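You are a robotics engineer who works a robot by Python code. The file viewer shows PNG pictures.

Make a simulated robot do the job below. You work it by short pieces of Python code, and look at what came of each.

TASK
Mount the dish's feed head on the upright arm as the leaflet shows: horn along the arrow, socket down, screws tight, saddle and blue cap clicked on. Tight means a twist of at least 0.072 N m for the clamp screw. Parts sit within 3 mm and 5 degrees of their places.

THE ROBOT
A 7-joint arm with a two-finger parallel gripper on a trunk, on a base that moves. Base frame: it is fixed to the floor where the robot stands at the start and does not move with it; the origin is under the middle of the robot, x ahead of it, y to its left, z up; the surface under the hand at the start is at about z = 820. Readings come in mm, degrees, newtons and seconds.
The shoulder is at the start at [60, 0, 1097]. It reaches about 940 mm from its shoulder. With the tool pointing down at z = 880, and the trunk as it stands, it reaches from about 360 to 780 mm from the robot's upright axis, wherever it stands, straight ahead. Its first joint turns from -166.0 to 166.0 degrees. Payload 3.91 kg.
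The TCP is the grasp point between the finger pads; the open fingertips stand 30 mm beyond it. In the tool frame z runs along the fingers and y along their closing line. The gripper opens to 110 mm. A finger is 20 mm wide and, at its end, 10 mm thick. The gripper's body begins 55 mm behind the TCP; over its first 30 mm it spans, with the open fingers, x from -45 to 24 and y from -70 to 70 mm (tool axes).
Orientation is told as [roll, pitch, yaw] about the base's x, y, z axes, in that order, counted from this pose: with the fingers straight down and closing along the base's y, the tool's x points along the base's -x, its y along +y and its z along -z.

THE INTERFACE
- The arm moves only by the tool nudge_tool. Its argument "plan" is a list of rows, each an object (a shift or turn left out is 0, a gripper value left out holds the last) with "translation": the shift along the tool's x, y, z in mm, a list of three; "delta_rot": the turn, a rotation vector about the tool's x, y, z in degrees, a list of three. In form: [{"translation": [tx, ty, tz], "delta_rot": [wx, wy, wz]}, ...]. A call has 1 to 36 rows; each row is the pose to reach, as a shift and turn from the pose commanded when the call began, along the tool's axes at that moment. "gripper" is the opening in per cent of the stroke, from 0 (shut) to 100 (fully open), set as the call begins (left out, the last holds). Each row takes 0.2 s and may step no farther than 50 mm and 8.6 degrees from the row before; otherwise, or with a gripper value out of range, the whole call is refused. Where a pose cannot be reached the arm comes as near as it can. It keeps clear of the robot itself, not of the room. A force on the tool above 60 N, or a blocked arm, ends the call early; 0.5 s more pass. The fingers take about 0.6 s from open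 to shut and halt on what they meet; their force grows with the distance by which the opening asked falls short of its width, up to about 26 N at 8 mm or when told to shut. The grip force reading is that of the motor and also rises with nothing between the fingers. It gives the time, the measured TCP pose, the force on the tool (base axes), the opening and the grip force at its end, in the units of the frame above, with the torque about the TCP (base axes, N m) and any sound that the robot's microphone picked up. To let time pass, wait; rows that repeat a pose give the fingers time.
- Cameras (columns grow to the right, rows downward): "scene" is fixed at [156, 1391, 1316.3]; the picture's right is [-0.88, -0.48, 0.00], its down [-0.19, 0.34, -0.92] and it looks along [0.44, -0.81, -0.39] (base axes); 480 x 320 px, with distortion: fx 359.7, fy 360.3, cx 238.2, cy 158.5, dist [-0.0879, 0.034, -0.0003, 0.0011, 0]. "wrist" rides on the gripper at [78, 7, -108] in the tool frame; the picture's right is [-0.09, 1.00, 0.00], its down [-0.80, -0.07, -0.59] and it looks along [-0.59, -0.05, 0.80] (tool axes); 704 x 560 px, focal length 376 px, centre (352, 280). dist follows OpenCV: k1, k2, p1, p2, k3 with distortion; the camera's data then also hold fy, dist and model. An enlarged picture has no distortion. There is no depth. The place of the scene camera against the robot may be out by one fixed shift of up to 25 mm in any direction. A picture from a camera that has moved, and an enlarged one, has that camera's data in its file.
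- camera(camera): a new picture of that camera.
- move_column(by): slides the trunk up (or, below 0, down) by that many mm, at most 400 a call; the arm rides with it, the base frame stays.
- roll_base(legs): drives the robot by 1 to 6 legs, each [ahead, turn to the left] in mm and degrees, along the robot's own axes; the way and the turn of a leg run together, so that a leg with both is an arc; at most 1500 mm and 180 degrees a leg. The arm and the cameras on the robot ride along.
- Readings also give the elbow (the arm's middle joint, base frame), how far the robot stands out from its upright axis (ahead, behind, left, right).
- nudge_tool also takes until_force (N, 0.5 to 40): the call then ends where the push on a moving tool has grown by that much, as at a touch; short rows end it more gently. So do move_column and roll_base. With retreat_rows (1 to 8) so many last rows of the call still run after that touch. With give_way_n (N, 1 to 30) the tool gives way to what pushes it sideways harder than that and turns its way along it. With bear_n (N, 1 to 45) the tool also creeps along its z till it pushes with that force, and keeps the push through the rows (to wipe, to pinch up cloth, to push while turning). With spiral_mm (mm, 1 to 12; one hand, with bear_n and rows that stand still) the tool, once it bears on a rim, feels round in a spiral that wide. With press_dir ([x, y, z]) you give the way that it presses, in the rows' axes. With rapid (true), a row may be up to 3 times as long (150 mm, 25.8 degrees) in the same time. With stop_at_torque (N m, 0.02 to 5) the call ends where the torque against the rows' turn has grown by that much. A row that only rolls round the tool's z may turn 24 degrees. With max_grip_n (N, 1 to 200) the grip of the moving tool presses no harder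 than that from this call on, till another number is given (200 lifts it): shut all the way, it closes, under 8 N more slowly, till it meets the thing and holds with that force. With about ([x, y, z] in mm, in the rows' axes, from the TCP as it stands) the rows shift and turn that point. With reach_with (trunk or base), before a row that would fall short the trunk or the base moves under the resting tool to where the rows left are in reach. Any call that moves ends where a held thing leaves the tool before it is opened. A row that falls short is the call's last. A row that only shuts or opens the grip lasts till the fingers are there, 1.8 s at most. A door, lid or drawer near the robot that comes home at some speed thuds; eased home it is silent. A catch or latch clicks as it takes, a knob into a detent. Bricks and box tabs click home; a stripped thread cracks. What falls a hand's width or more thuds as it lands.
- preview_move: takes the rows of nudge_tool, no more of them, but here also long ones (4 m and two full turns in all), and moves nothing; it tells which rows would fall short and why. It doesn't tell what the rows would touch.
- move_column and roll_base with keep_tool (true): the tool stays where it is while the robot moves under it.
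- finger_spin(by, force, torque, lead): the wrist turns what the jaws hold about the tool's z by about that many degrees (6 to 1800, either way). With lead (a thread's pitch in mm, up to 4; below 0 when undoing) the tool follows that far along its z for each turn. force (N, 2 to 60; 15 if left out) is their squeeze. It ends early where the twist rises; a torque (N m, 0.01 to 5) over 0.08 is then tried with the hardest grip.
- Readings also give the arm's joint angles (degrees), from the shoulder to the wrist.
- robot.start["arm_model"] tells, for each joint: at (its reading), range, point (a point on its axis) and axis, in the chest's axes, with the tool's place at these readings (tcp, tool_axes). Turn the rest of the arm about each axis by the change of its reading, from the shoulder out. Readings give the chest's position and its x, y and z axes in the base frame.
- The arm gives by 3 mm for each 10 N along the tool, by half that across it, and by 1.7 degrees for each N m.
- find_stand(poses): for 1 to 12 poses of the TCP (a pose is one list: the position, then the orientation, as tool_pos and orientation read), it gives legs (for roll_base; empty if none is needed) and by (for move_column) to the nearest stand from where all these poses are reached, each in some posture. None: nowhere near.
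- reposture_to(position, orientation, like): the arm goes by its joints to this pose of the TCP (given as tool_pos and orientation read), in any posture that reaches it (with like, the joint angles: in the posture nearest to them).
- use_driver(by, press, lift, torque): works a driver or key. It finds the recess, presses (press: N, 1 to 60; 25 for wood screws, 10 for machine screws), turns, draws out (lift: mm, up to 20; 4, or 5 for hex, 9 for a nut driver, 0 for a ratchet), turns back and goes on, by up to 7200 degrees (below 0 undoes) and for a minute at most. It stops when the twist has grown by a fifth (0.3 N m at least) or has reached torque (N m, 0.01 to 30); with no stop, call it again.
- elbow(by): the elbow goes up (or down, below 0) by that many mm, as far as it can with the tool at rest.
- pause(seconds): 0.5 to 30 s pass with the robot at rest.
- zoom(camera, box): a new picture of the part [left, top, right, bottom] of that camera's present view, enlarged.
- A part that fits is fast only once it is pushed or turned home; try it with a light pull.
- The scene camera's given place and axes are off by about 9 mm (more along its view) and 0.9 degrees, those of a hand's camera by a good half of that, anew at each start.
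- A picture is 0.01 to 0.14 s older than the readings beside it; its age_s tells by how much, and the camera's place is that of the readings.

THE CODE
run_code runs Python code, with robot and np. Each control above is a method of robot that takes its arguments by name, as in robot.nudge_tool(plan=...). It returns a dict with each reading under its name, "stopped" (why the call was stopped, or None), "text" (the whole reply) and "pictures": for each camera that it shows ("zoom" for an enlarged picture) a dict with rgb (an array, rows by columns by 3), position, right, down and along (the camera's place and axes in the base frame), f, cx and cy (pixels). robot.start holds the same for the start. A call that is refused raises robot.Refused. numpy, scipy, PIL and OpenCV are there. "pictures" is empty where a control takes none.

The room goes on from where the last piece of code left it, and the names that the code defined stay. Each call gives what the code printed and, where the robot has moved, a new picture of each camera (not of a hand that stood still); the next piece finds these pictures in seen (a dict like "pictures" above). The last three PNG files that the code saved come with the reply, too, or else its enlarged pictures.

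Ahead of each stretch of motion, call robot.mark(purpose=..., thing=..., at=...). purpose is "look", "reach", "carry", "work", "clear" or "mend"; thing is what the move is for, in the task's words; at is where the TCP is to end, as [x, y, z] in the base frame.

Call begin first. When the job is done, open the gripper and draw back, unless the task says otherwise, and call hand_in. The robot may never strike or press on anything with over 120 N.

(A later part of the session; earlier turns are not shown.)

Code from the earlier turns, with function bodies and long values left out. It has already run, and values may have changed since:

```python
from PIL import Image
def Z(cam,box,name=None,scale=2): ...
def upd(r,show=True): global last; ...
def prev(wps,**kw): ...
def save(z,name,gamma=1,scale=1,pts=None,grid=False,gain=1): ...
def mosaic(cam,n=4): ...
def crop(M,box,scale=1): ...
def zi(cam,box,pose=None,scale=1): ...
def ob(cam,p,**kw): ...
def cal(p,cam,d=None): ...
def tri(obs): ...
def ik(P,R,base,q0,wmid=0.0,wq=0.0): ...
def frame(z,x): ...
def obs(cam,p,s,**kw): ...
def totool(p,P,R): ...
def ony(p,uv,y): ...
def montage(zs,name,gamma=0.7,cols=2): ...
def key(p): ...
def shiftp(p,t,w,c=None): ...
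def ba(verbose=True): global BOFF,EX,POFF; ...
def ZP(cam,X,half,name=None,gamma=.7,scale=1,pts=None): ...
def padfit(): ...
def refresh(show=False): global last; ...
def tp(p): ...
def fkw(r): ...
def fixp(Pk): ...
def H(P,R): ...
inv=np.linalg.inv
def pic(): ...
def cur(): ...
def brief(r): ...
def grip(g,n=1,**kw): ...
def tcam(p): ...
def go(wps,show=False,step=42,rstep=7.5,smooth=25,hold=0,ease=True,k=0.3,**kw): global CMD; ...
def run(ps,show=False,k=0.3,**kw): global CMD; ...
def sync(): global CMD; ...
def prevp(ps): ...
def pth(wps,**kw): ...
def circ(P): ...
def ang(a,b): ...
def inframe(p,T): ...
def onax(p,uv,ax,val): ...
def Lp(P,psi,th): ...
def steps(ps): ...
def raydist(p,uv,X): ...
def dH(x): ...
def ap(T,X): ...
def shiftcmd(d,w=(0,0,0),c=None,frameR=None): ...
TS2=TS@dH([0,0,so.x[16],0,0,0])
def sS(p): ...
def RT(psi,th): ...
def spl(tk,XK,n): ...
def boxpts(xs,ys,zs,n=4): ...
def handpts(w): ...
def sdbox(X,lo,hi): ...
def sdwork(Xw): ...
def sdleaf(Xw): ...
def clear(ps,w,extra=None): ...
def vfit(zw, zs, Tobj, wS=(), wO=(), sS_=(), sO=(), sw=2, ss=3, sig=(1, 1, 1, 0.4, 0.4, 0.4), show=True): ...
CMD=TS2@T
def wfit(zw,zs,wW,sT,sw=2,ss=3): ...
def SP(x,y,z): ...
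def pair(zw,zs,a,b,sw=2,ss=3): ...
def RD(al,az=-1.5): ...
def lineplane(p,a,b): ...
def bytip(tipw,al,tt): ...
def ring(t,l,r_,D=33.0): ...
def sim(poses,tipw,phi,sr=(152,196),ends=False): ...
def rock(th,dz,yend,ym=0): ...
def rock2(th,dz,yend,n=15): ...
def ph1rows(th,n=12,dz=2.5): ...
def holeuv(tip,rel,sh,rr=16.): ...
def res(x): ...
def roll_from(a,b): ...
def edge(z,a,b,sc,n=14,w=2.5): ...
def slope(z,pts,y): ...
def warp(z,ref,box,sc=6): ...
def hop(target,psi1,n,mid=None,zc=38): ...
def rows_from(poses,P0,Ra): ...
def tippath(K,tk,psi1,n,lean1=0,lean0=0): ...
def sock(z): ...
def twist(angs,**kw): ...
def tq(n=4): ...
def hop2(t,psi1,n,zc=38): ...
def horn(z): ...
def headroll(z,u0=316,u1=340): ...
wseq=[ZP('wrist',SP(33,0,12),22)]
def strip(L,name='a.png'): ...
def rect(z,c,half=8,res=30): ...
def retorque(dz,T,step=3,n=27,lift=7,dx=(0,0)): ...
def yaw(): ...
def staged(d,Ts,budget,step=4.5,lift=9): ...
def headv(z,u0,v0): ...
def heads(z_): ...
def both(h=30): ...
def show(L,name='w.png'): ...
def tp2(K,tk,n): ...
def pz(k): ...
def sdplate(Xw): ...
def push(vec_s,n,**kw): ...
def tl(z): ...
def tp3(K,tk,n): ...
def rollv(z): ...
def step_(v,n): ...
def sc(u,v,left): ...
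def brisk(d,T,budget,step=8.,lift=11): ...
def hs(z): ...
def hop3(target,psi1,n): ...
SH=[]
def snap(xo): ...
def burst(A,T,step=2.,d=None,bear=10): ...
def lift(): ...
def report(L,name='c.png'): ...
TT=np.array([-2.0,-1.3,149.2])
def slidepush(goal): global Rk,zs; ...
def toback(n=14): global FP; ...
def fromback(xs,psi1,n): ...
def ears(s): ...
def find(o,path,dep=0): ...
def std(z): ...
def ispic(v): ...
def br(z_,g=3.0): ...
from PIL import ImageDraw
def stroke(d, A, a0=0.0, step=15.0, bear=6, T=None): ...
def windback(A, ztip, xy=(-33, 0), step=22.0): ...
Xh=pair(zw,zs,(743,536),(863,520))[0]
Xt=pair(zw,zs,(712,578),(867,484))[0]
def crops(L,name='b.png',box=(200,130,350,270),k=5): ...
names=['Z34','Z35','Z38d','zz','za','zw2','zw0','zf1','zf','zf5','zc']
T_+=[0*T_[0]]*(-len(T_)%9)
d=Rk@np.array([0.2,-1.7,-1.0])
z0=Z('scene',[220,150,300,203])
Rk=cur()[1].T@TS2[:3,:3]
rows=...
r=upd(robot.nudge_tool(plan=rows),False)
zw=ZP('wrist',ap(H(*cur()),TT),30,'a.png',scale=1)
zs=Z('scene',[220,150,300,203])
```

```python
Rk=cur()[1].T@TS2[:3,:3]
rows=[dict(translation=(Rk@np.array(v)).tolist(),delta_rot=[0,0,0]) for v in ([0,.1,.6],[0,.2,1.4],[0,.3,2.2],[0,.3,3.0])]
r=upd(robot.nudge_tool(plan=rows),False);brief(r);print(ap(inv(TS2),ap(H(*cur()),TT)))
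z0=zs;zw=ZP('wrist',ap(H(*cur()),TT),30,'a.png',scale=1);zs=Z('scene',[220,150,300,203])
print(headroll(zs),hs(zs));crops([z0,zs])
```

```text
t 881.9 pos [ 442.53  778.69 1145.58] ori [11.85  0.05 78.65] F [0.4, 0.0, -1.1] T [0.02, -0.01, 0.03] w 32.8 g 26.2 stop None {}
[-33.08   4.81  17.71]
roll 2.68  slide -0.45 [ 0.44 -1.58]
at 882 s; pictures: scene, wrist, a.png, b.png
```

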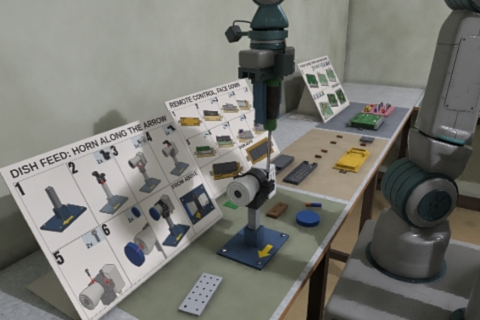

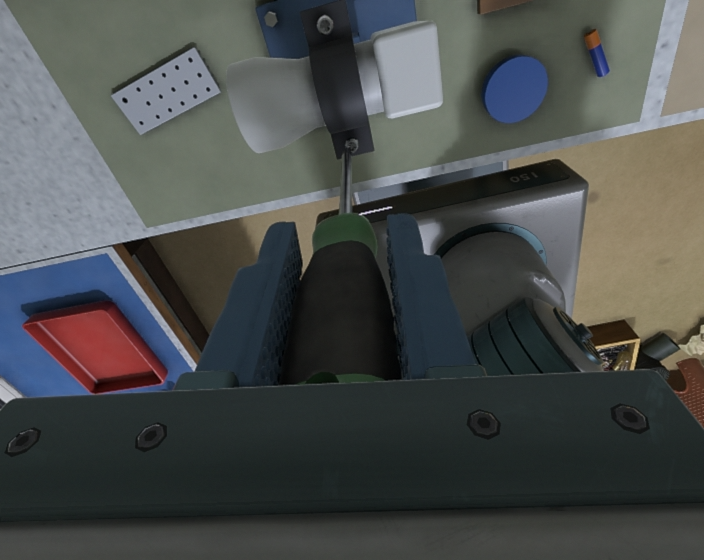

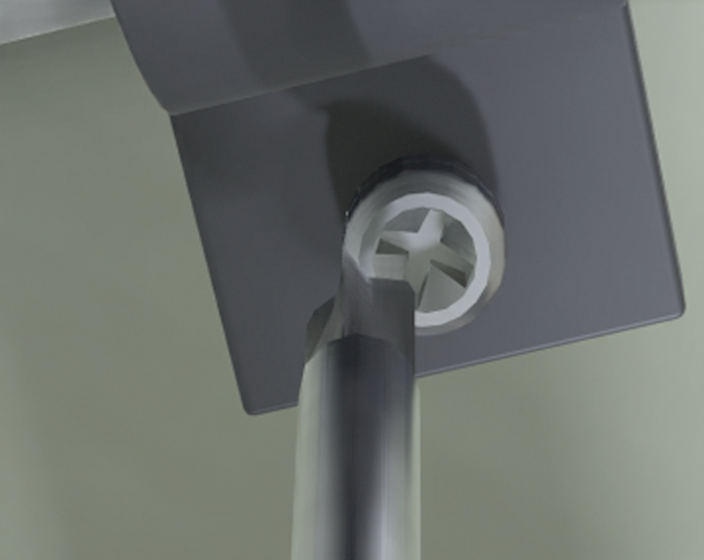

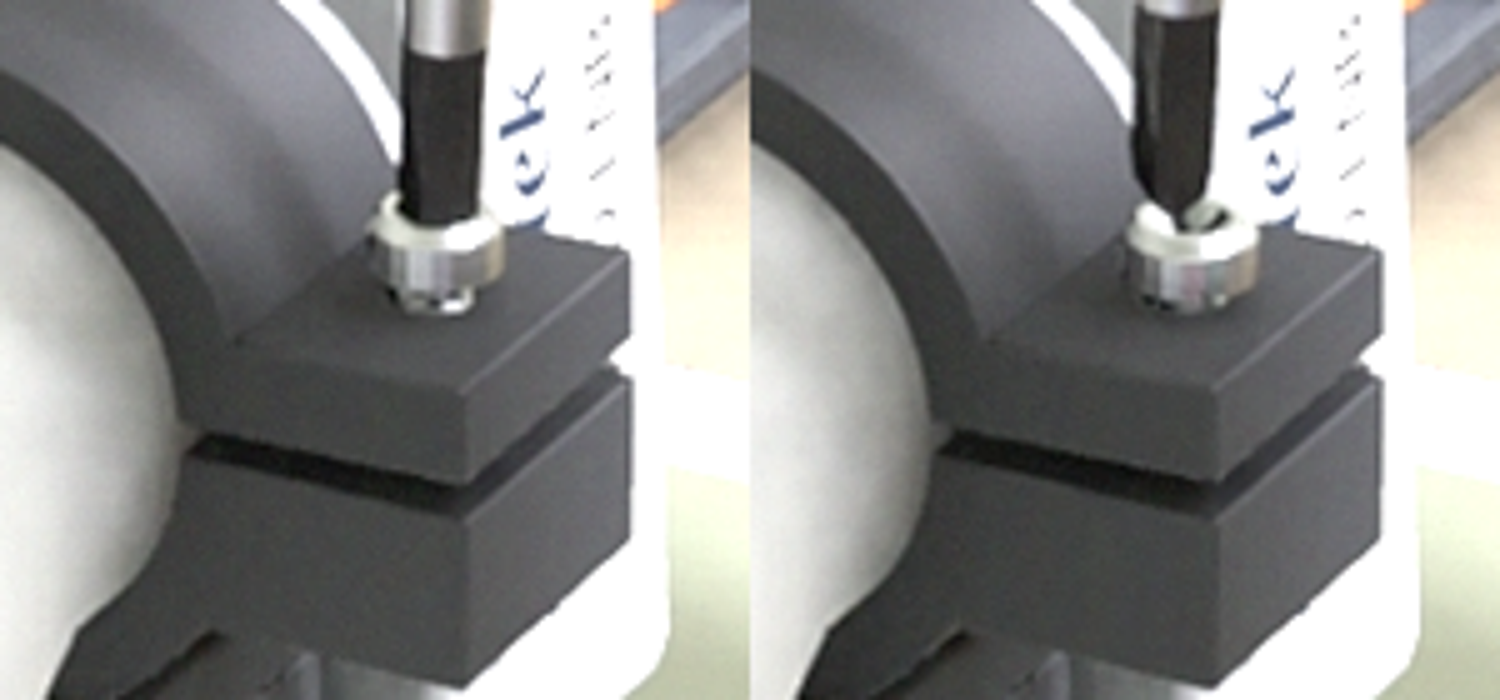

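```python
sync();zw=ZP('wrist',ap(H(*cur()),TT),30,'a.png',scale=2);zs=Z('scene',[220,150,300,203],'b.png',3)
B3=both();show([B3]);print(yaw()%360,headv(zs,287,170)*.372,heads(zs))
```

```text
348.3057705358097 67.72764727384377 near 70.63 far 57.92
at 882 s; pictures: a.png, b.png, w.png
```

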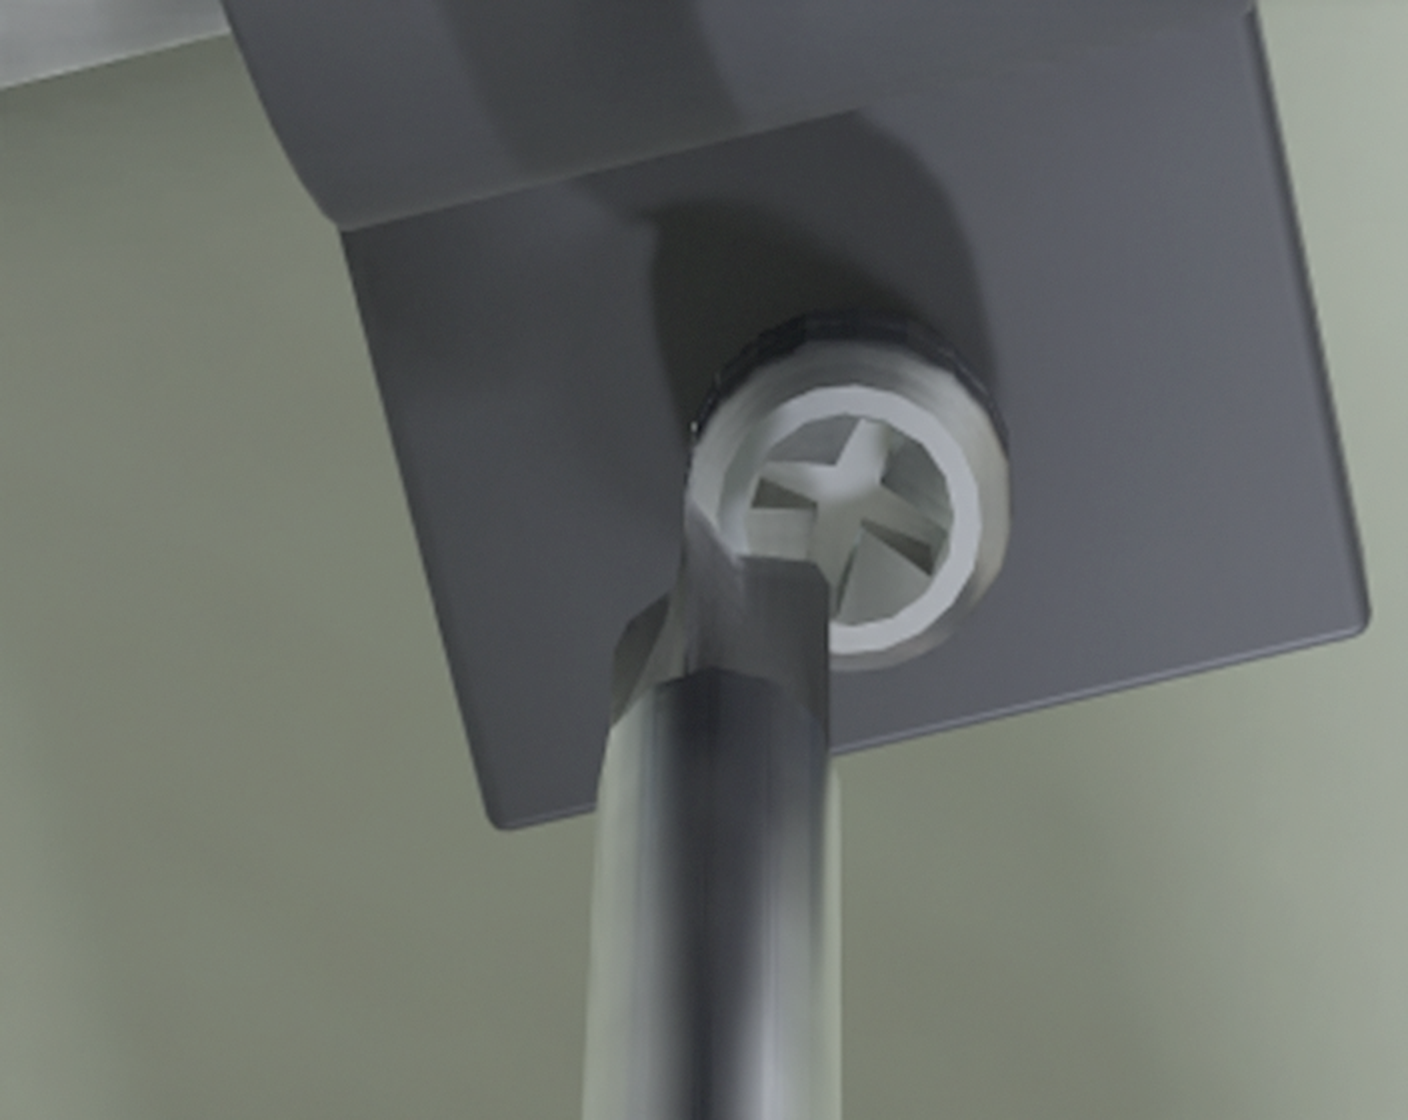

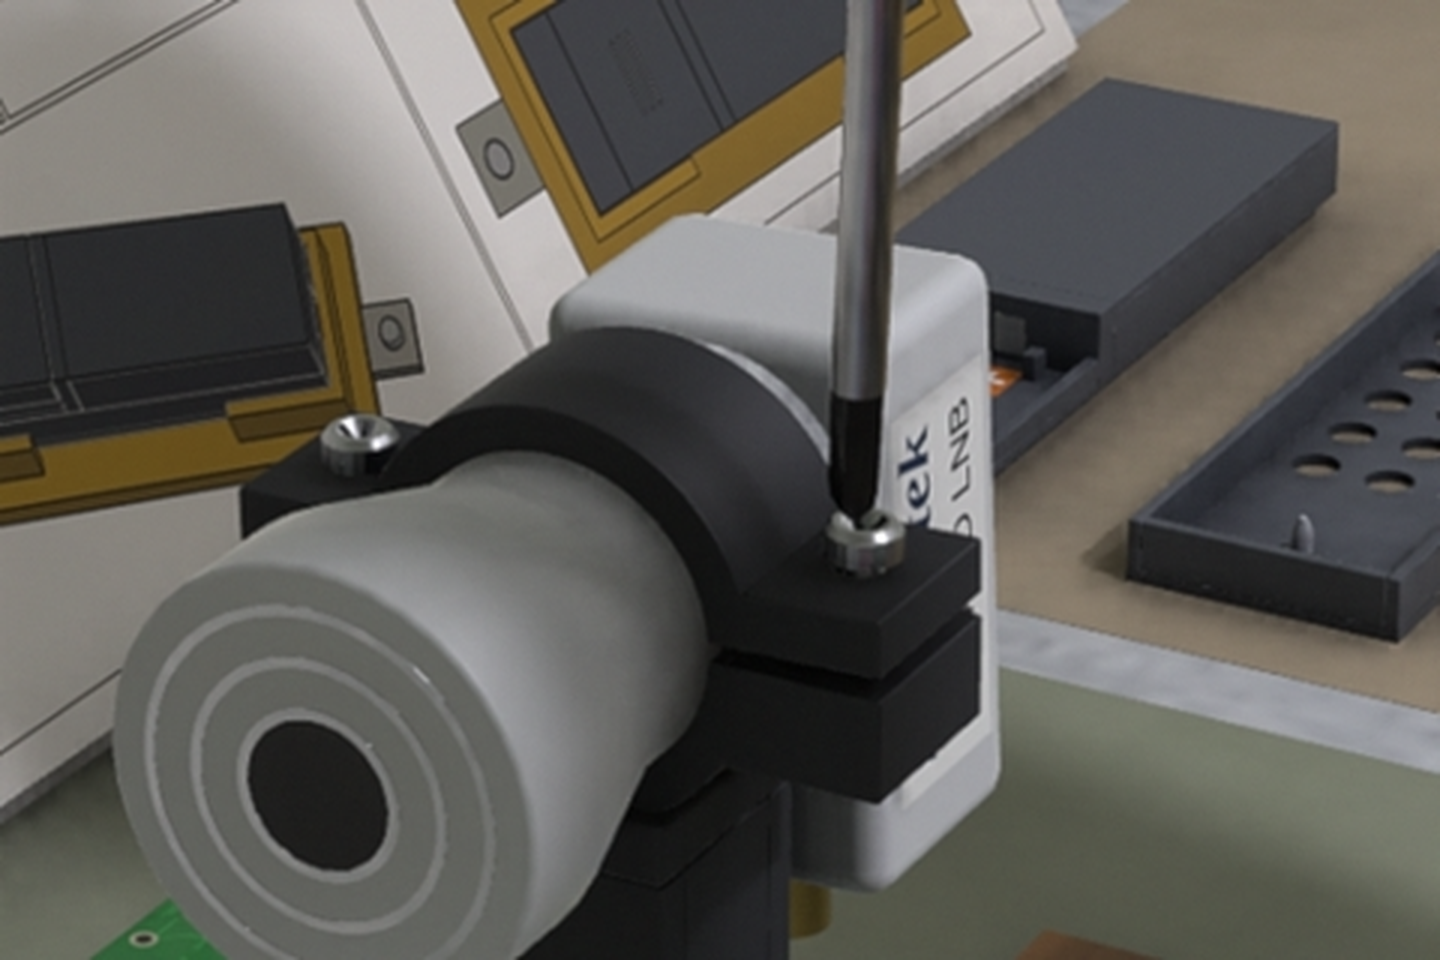

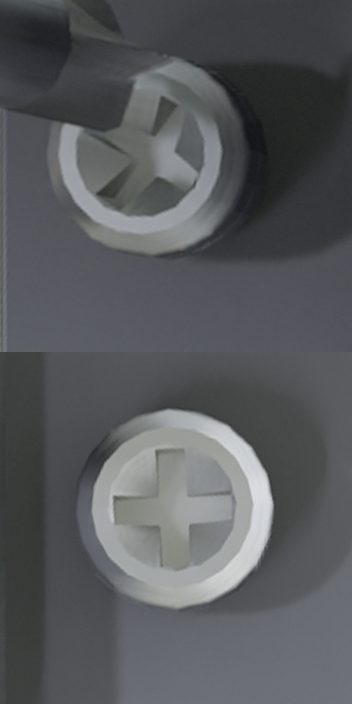

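```python
Xh=pair(zw,zs,(850,519),(865,521))[0];Xt=pair(zw,zs,(721,574),(853,521))[0];print(Xh,Xt)
d=CMD[:3,:3].T@TS2[:3,:3]@(Xh-Xt);print(d)
robot.mark(purpose='work',thing='clamp screw',at=[float(v) for v in SP(-33,0,160)])
rows=[dict(translation=[float(d[0]*u),float(d[1]*u),-.5],delta_rot=[0,0,40*u]) for u in (.2,.5,.8,1)]
r=upd(robot.nudge_tool(plan=rows,about=[float(v) for v in TT]),False);brief(r);sync()
zw=ZP('wrist',ap(H(*cur()),TT),30,'a.png',scale=2);zs=Z('scene',[220,150,300,203],'b.png',3)
```

```text
[-33.67   0.77  15.43] [-33.95   4.42  16.98]
[0.8  3.57 1.56]
t 883.1 pos [ 440.41  774.23 1145.4 ] ori [11.79  0.06 38.68] F [-0.3, -0.6, -1.0] T [-0.03, -0.01, 0.0] w 32.8 g 25.5 stop None {}
at 883 s; pictures: scene, wrist, a.png, b.png
```

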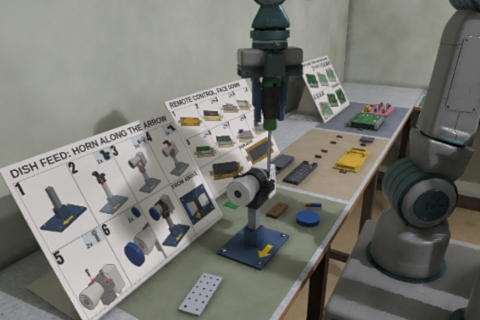

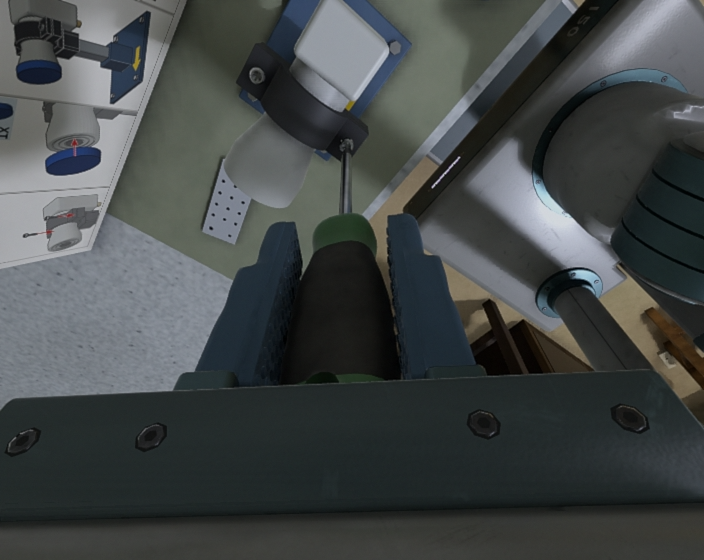

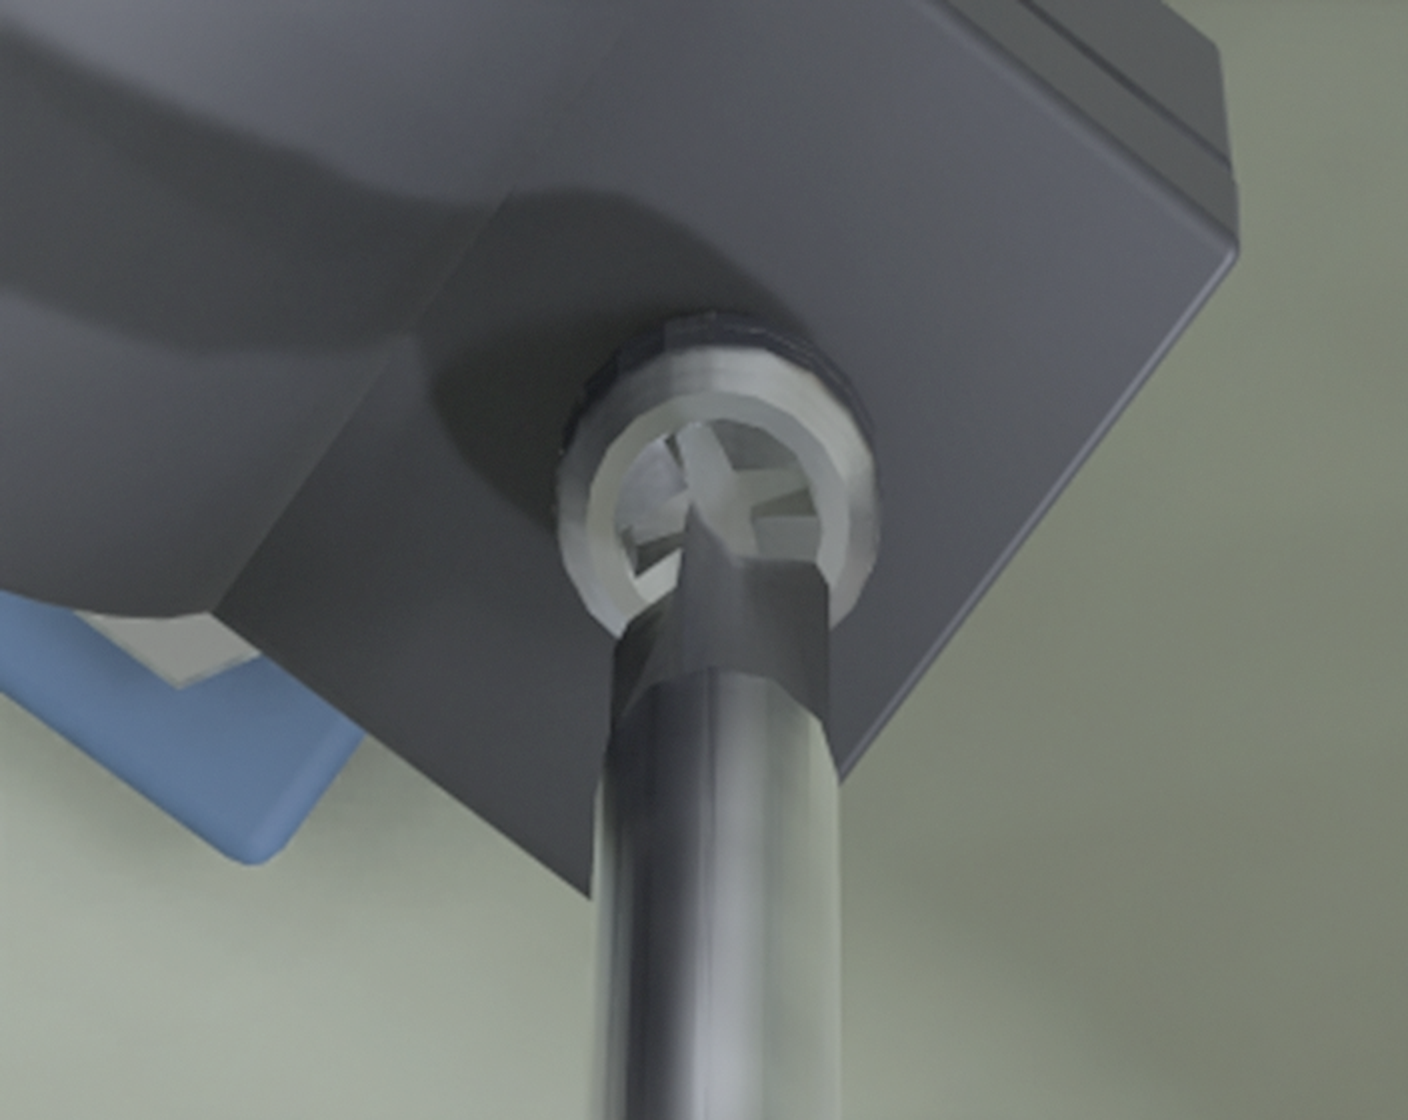

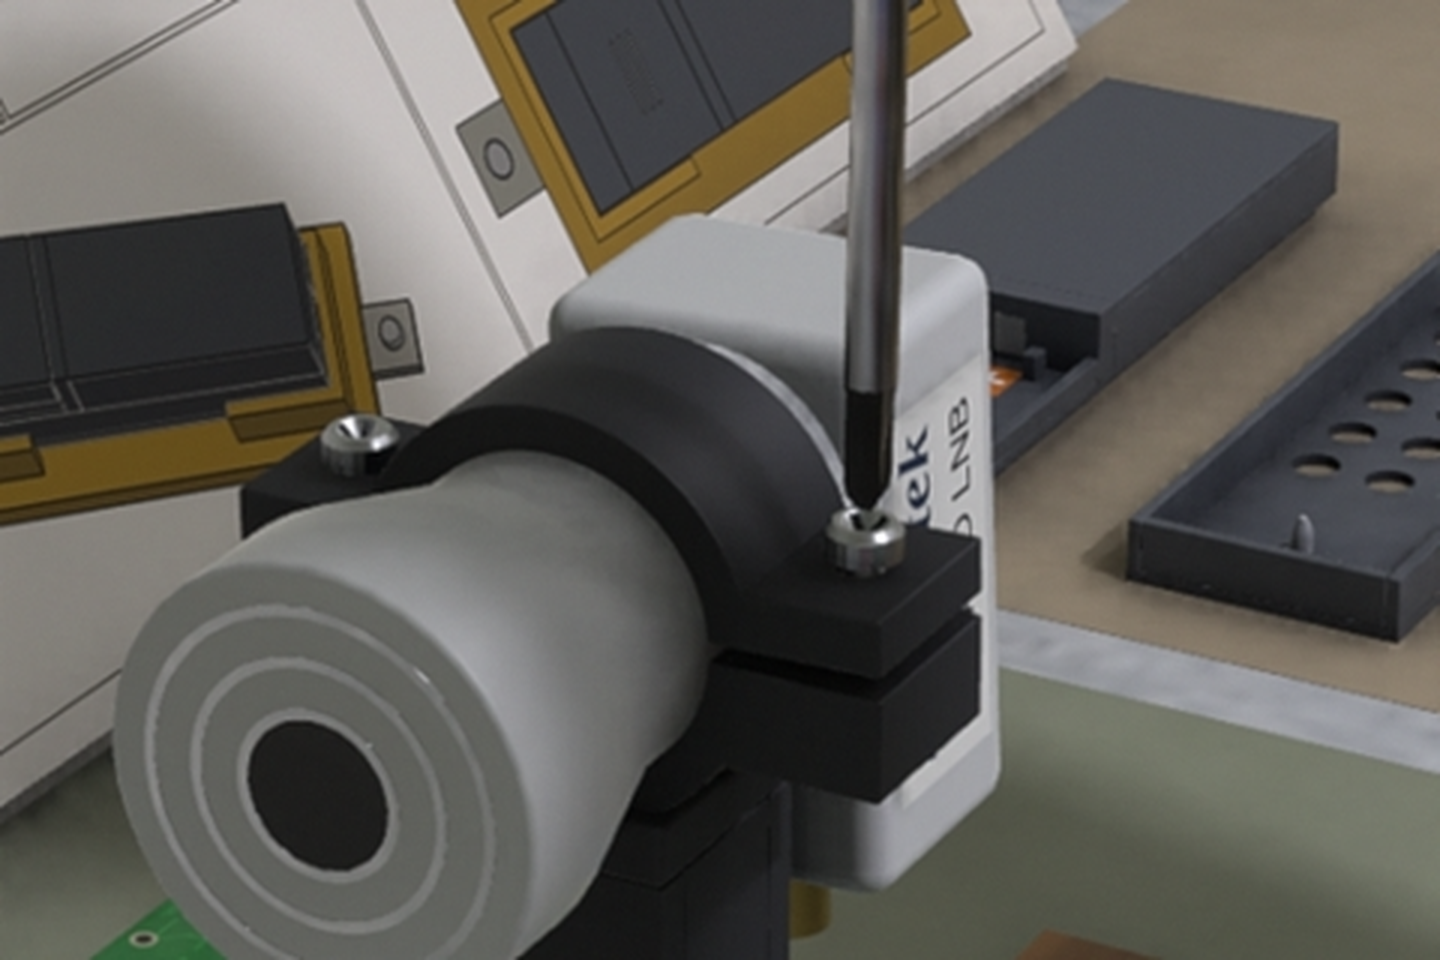

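```python
Xh=pair(zw,zs,(717,527),(865,521))[0];Xt=pair(zw,zs,(721,574),(868,513))[0];print(Xh,Xt)
d=CMD[:3,:3].T@TS2[:3,:3]@(Xh-Xt);print(d)
r=stroke(d,265,step=12,bear=7,T=.1)
r=windback(-273,18.5)
zw=ZP('wrist',ap(H(*cur()),TT),30,'a.png',scale=2);zs=Z('scene',[220,150,300,203],'b.png',3)
print(headroll(zs),hs(zs),heads(zs),headv(zs,287,172)*.372)
```

```text
[-33.76   0.4   15.33] [-34.4    0.99  16.71]
[ 0.86 -0.08  1.38]
stroke t 889.0 tip [-33.47   0.8   11.7 ] psi 43.4 [-0.7, 0.5, 4.5] [0.06, 0.14, 0.01] None None q7 147.5
back t 892.9 tip [-32.    -0.41  17.38] psi 316.3 [0.1, 0.2, 136.4] [1.0, 0.2, -1.4] None None q7 -113.0
roll 2.99  slide -0.50 [ 0.42 -1.57] near 71.14 far 57.90 64.37102661251448
at 893 s; pictures: scene, wrist, a.png, b.png
```

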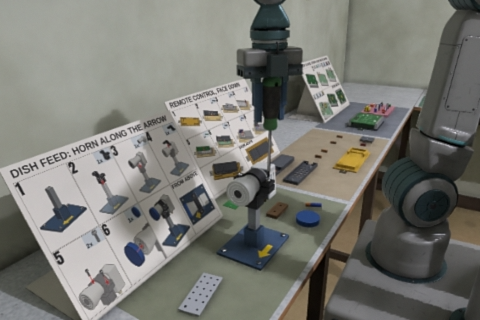

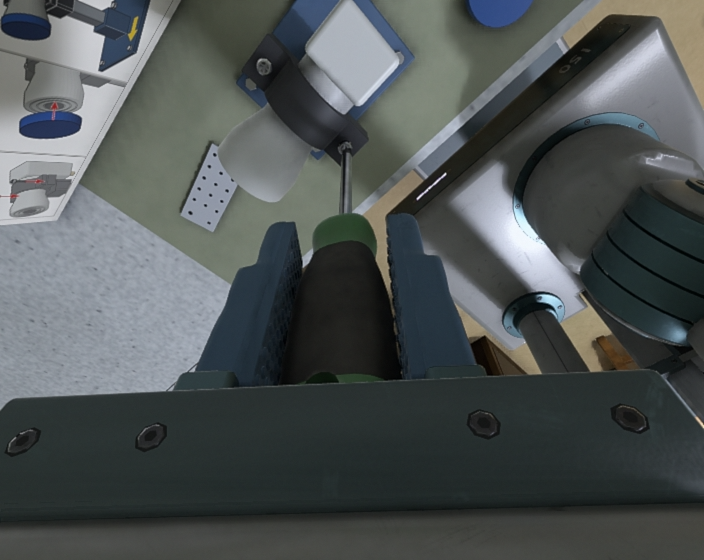

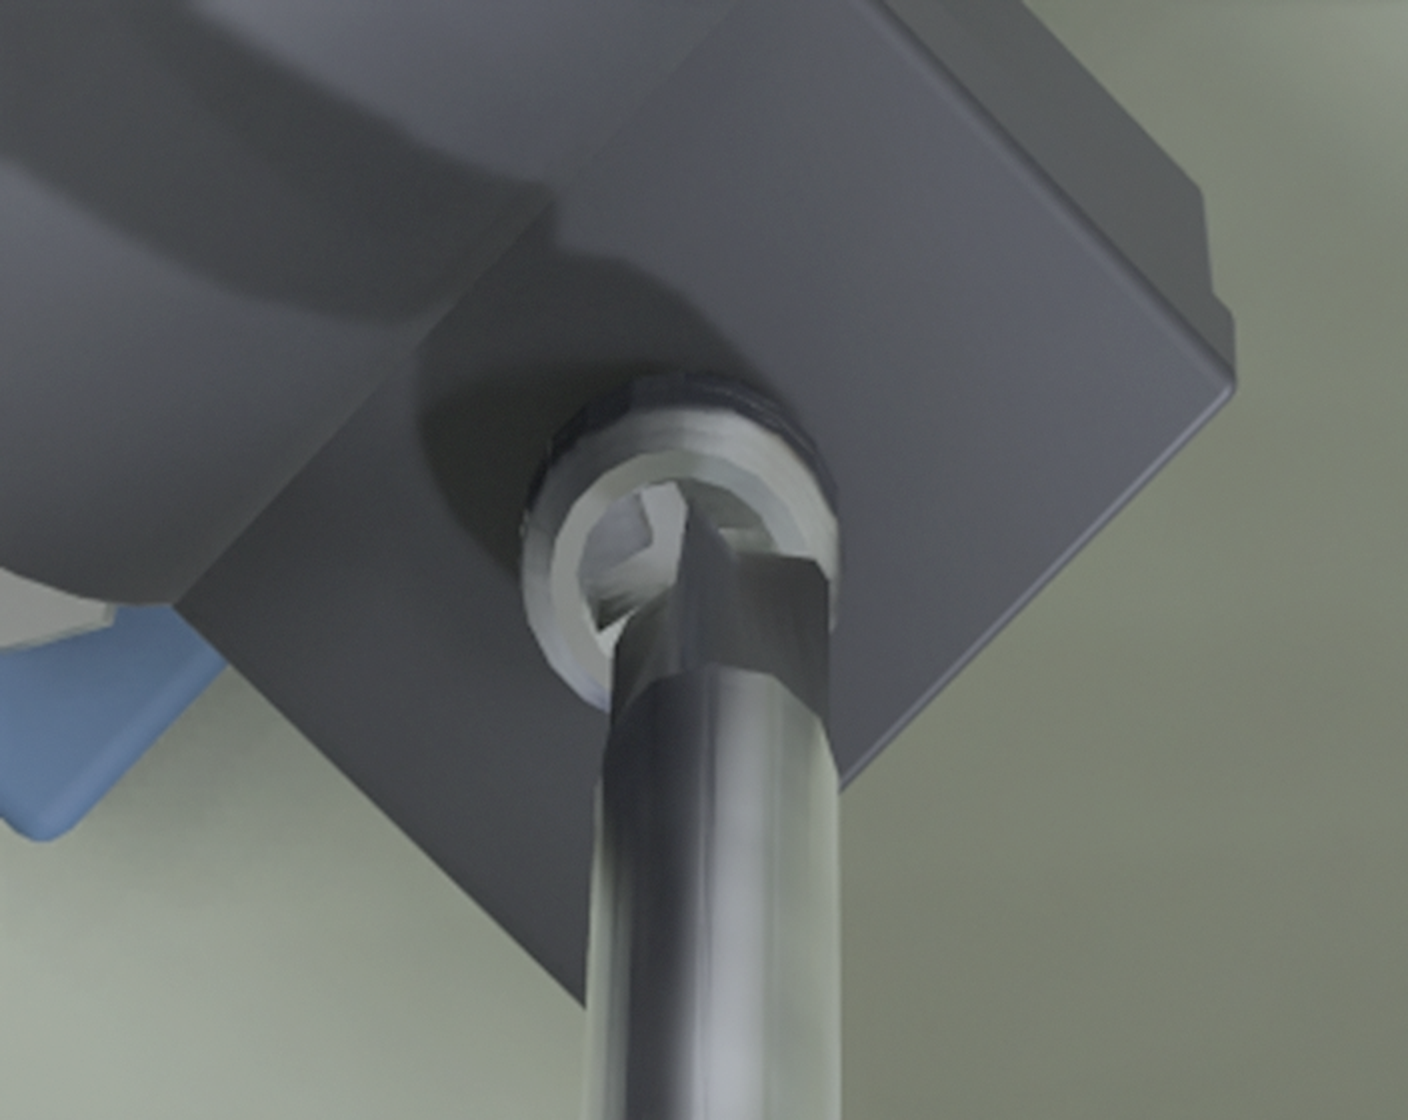

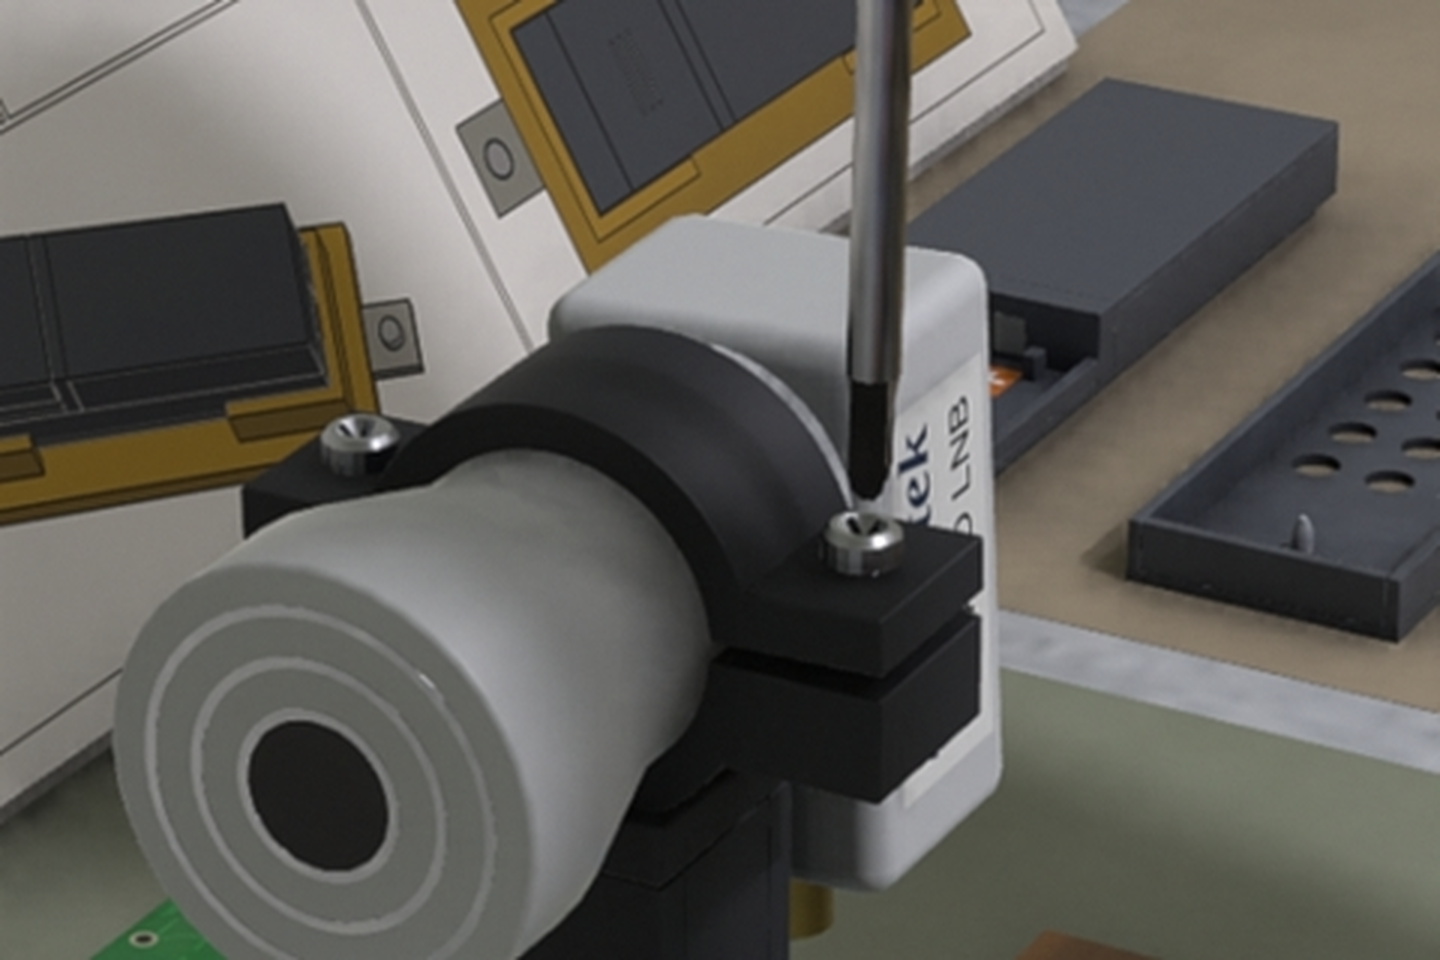

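```python
print(headv(zs,287,175)*.372)
Xh=pair(zw,zs,(680,586),(863,523))[0];Xt=pair(zw,zs,(721,574),(868,502))[0];print(Xh,Xt)
d=CMD[:3,:3].T@TS2[:3,:3]@(Xh-Xt);print(d)
r=stroke(d,273,step=15,bear=7,T=.1)
r=windback(-273,18)
zw=ZP('wrist',ap(H(*cur()),TT),30,'a.png',scale=2);zs=Z('scene',[220,150,300,203],'b.png',3)
print(headroll(zs),hs(zs),heads(zs),headv(zs,287,176)*.372)
```

```text
71.12226531500879
[-32.99   0.85  15.05] [-33.01  -0.59  17.07]
[-0.93 -1.12  2.01]
stroke t 898.0 tip [-33.91   0.5   11.05] psi 43.4 [-1.2, -0.6, 5.6] [-0.06, 0.15, 0.03] None None q7 147.7
back t 901.9 tip [-32.24   2.09  16.91] psi 316.3 [0.2, 0.4, 136.3] [-0.3, -0.7, -1.2] None None q7 -112.8
roll 3.15  slide -0.48 [ 0.33 -1.54] near 68.75 far 57.89 68.75016935811644
at 902 s; pictures: scene, wrist, a.png, b.png
```

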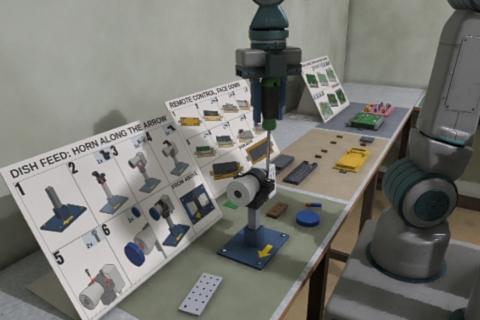

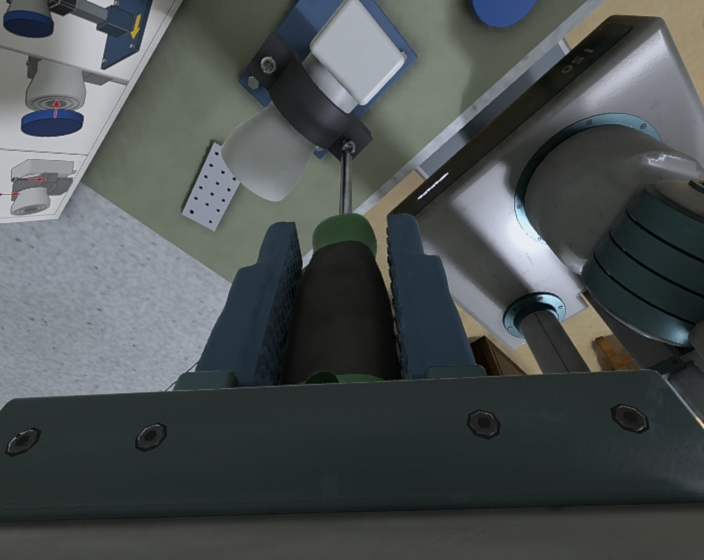

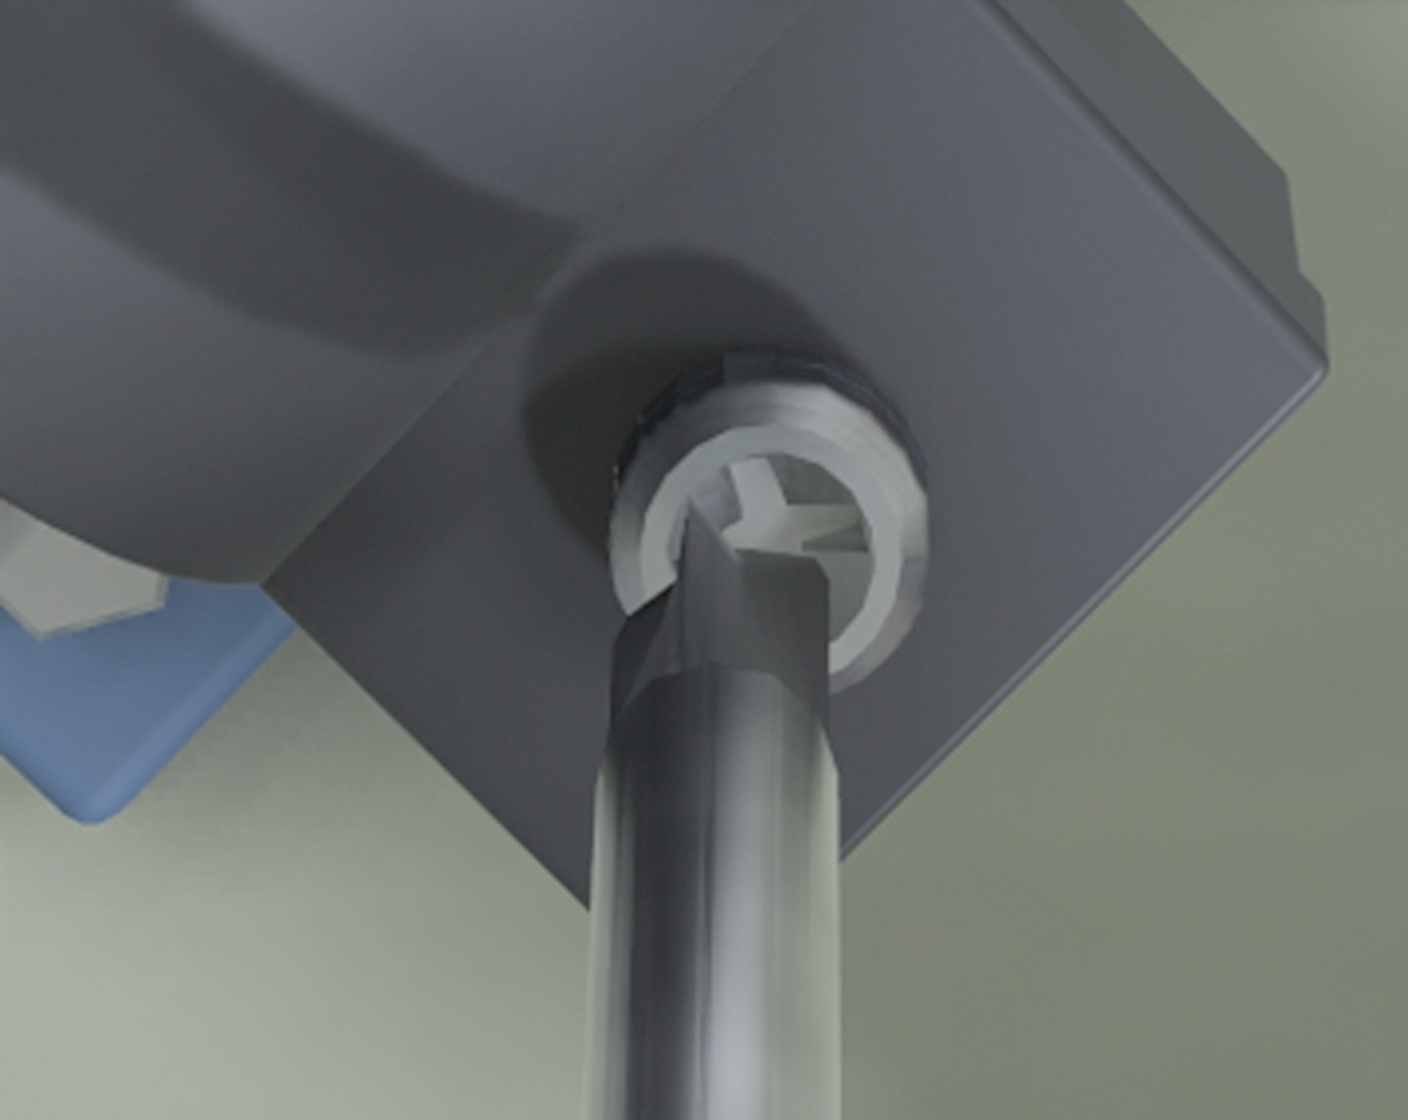

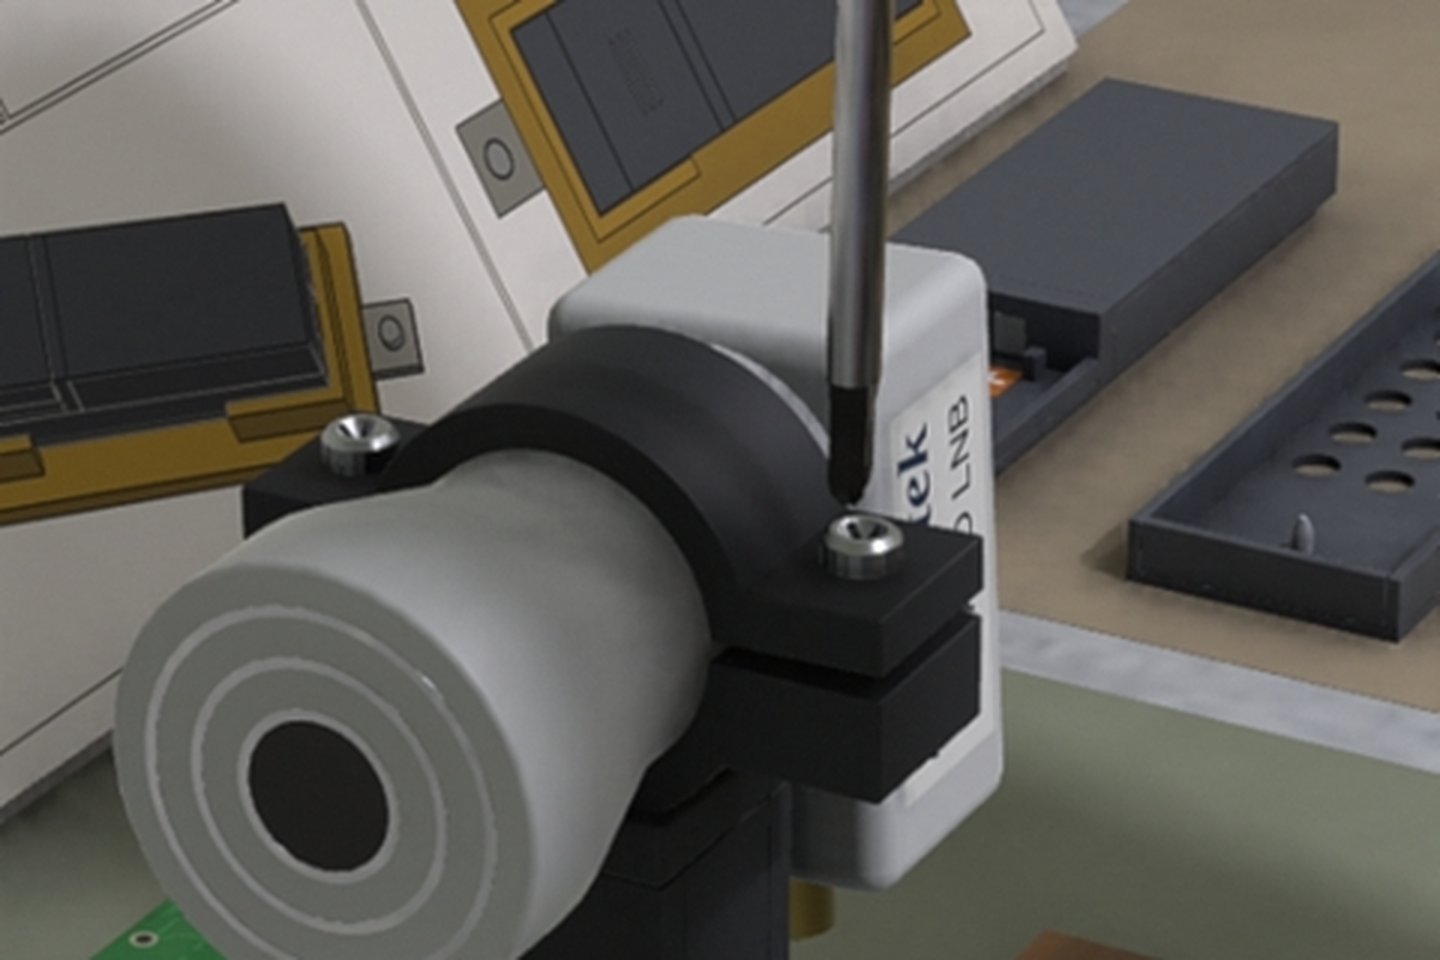

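```python
Xh=pair(zw,zs,(770,559),(863,528))[0];Xt=pair(zw,zs,(721,574),(847,505))[0];print(Xh,Xt)
d=CMD[:3,:3].T@TS2[:3,:3]@(Xh-Xt);print(d)
n0=len(SH)
r=stroke(d,185,step=15,bear=8,T=.1)
if not r['stopped']: r=burst(88,.09,step=4.,bear=9)
snap(33);report(SH[n0:]);crops([zs,SH[-1][3]])
```

```text
[-33.9    1.29  14.86] [-32.45   1.98  17.67]
[-0.66  1.46  2.81]
stroke t 905.7 tip [-33.19  -0.04  11.22] psi 131.4 [-0.4, 0.3, 7.2] [-0.08, 0.03, -0.01] None None q7 64.9
T 0.09 turned 88.0 910.6 [-0.5, 1.0, 8.3] [0.0, 0.12, 0.04]  None q7 147.0
910.6 -136.4 roll 3.38  slide -0.53 [ 0.24 -1.49] near 69.47 far 57.89
at 911 s; pictures: scene, wrist, c.png, b.png
```

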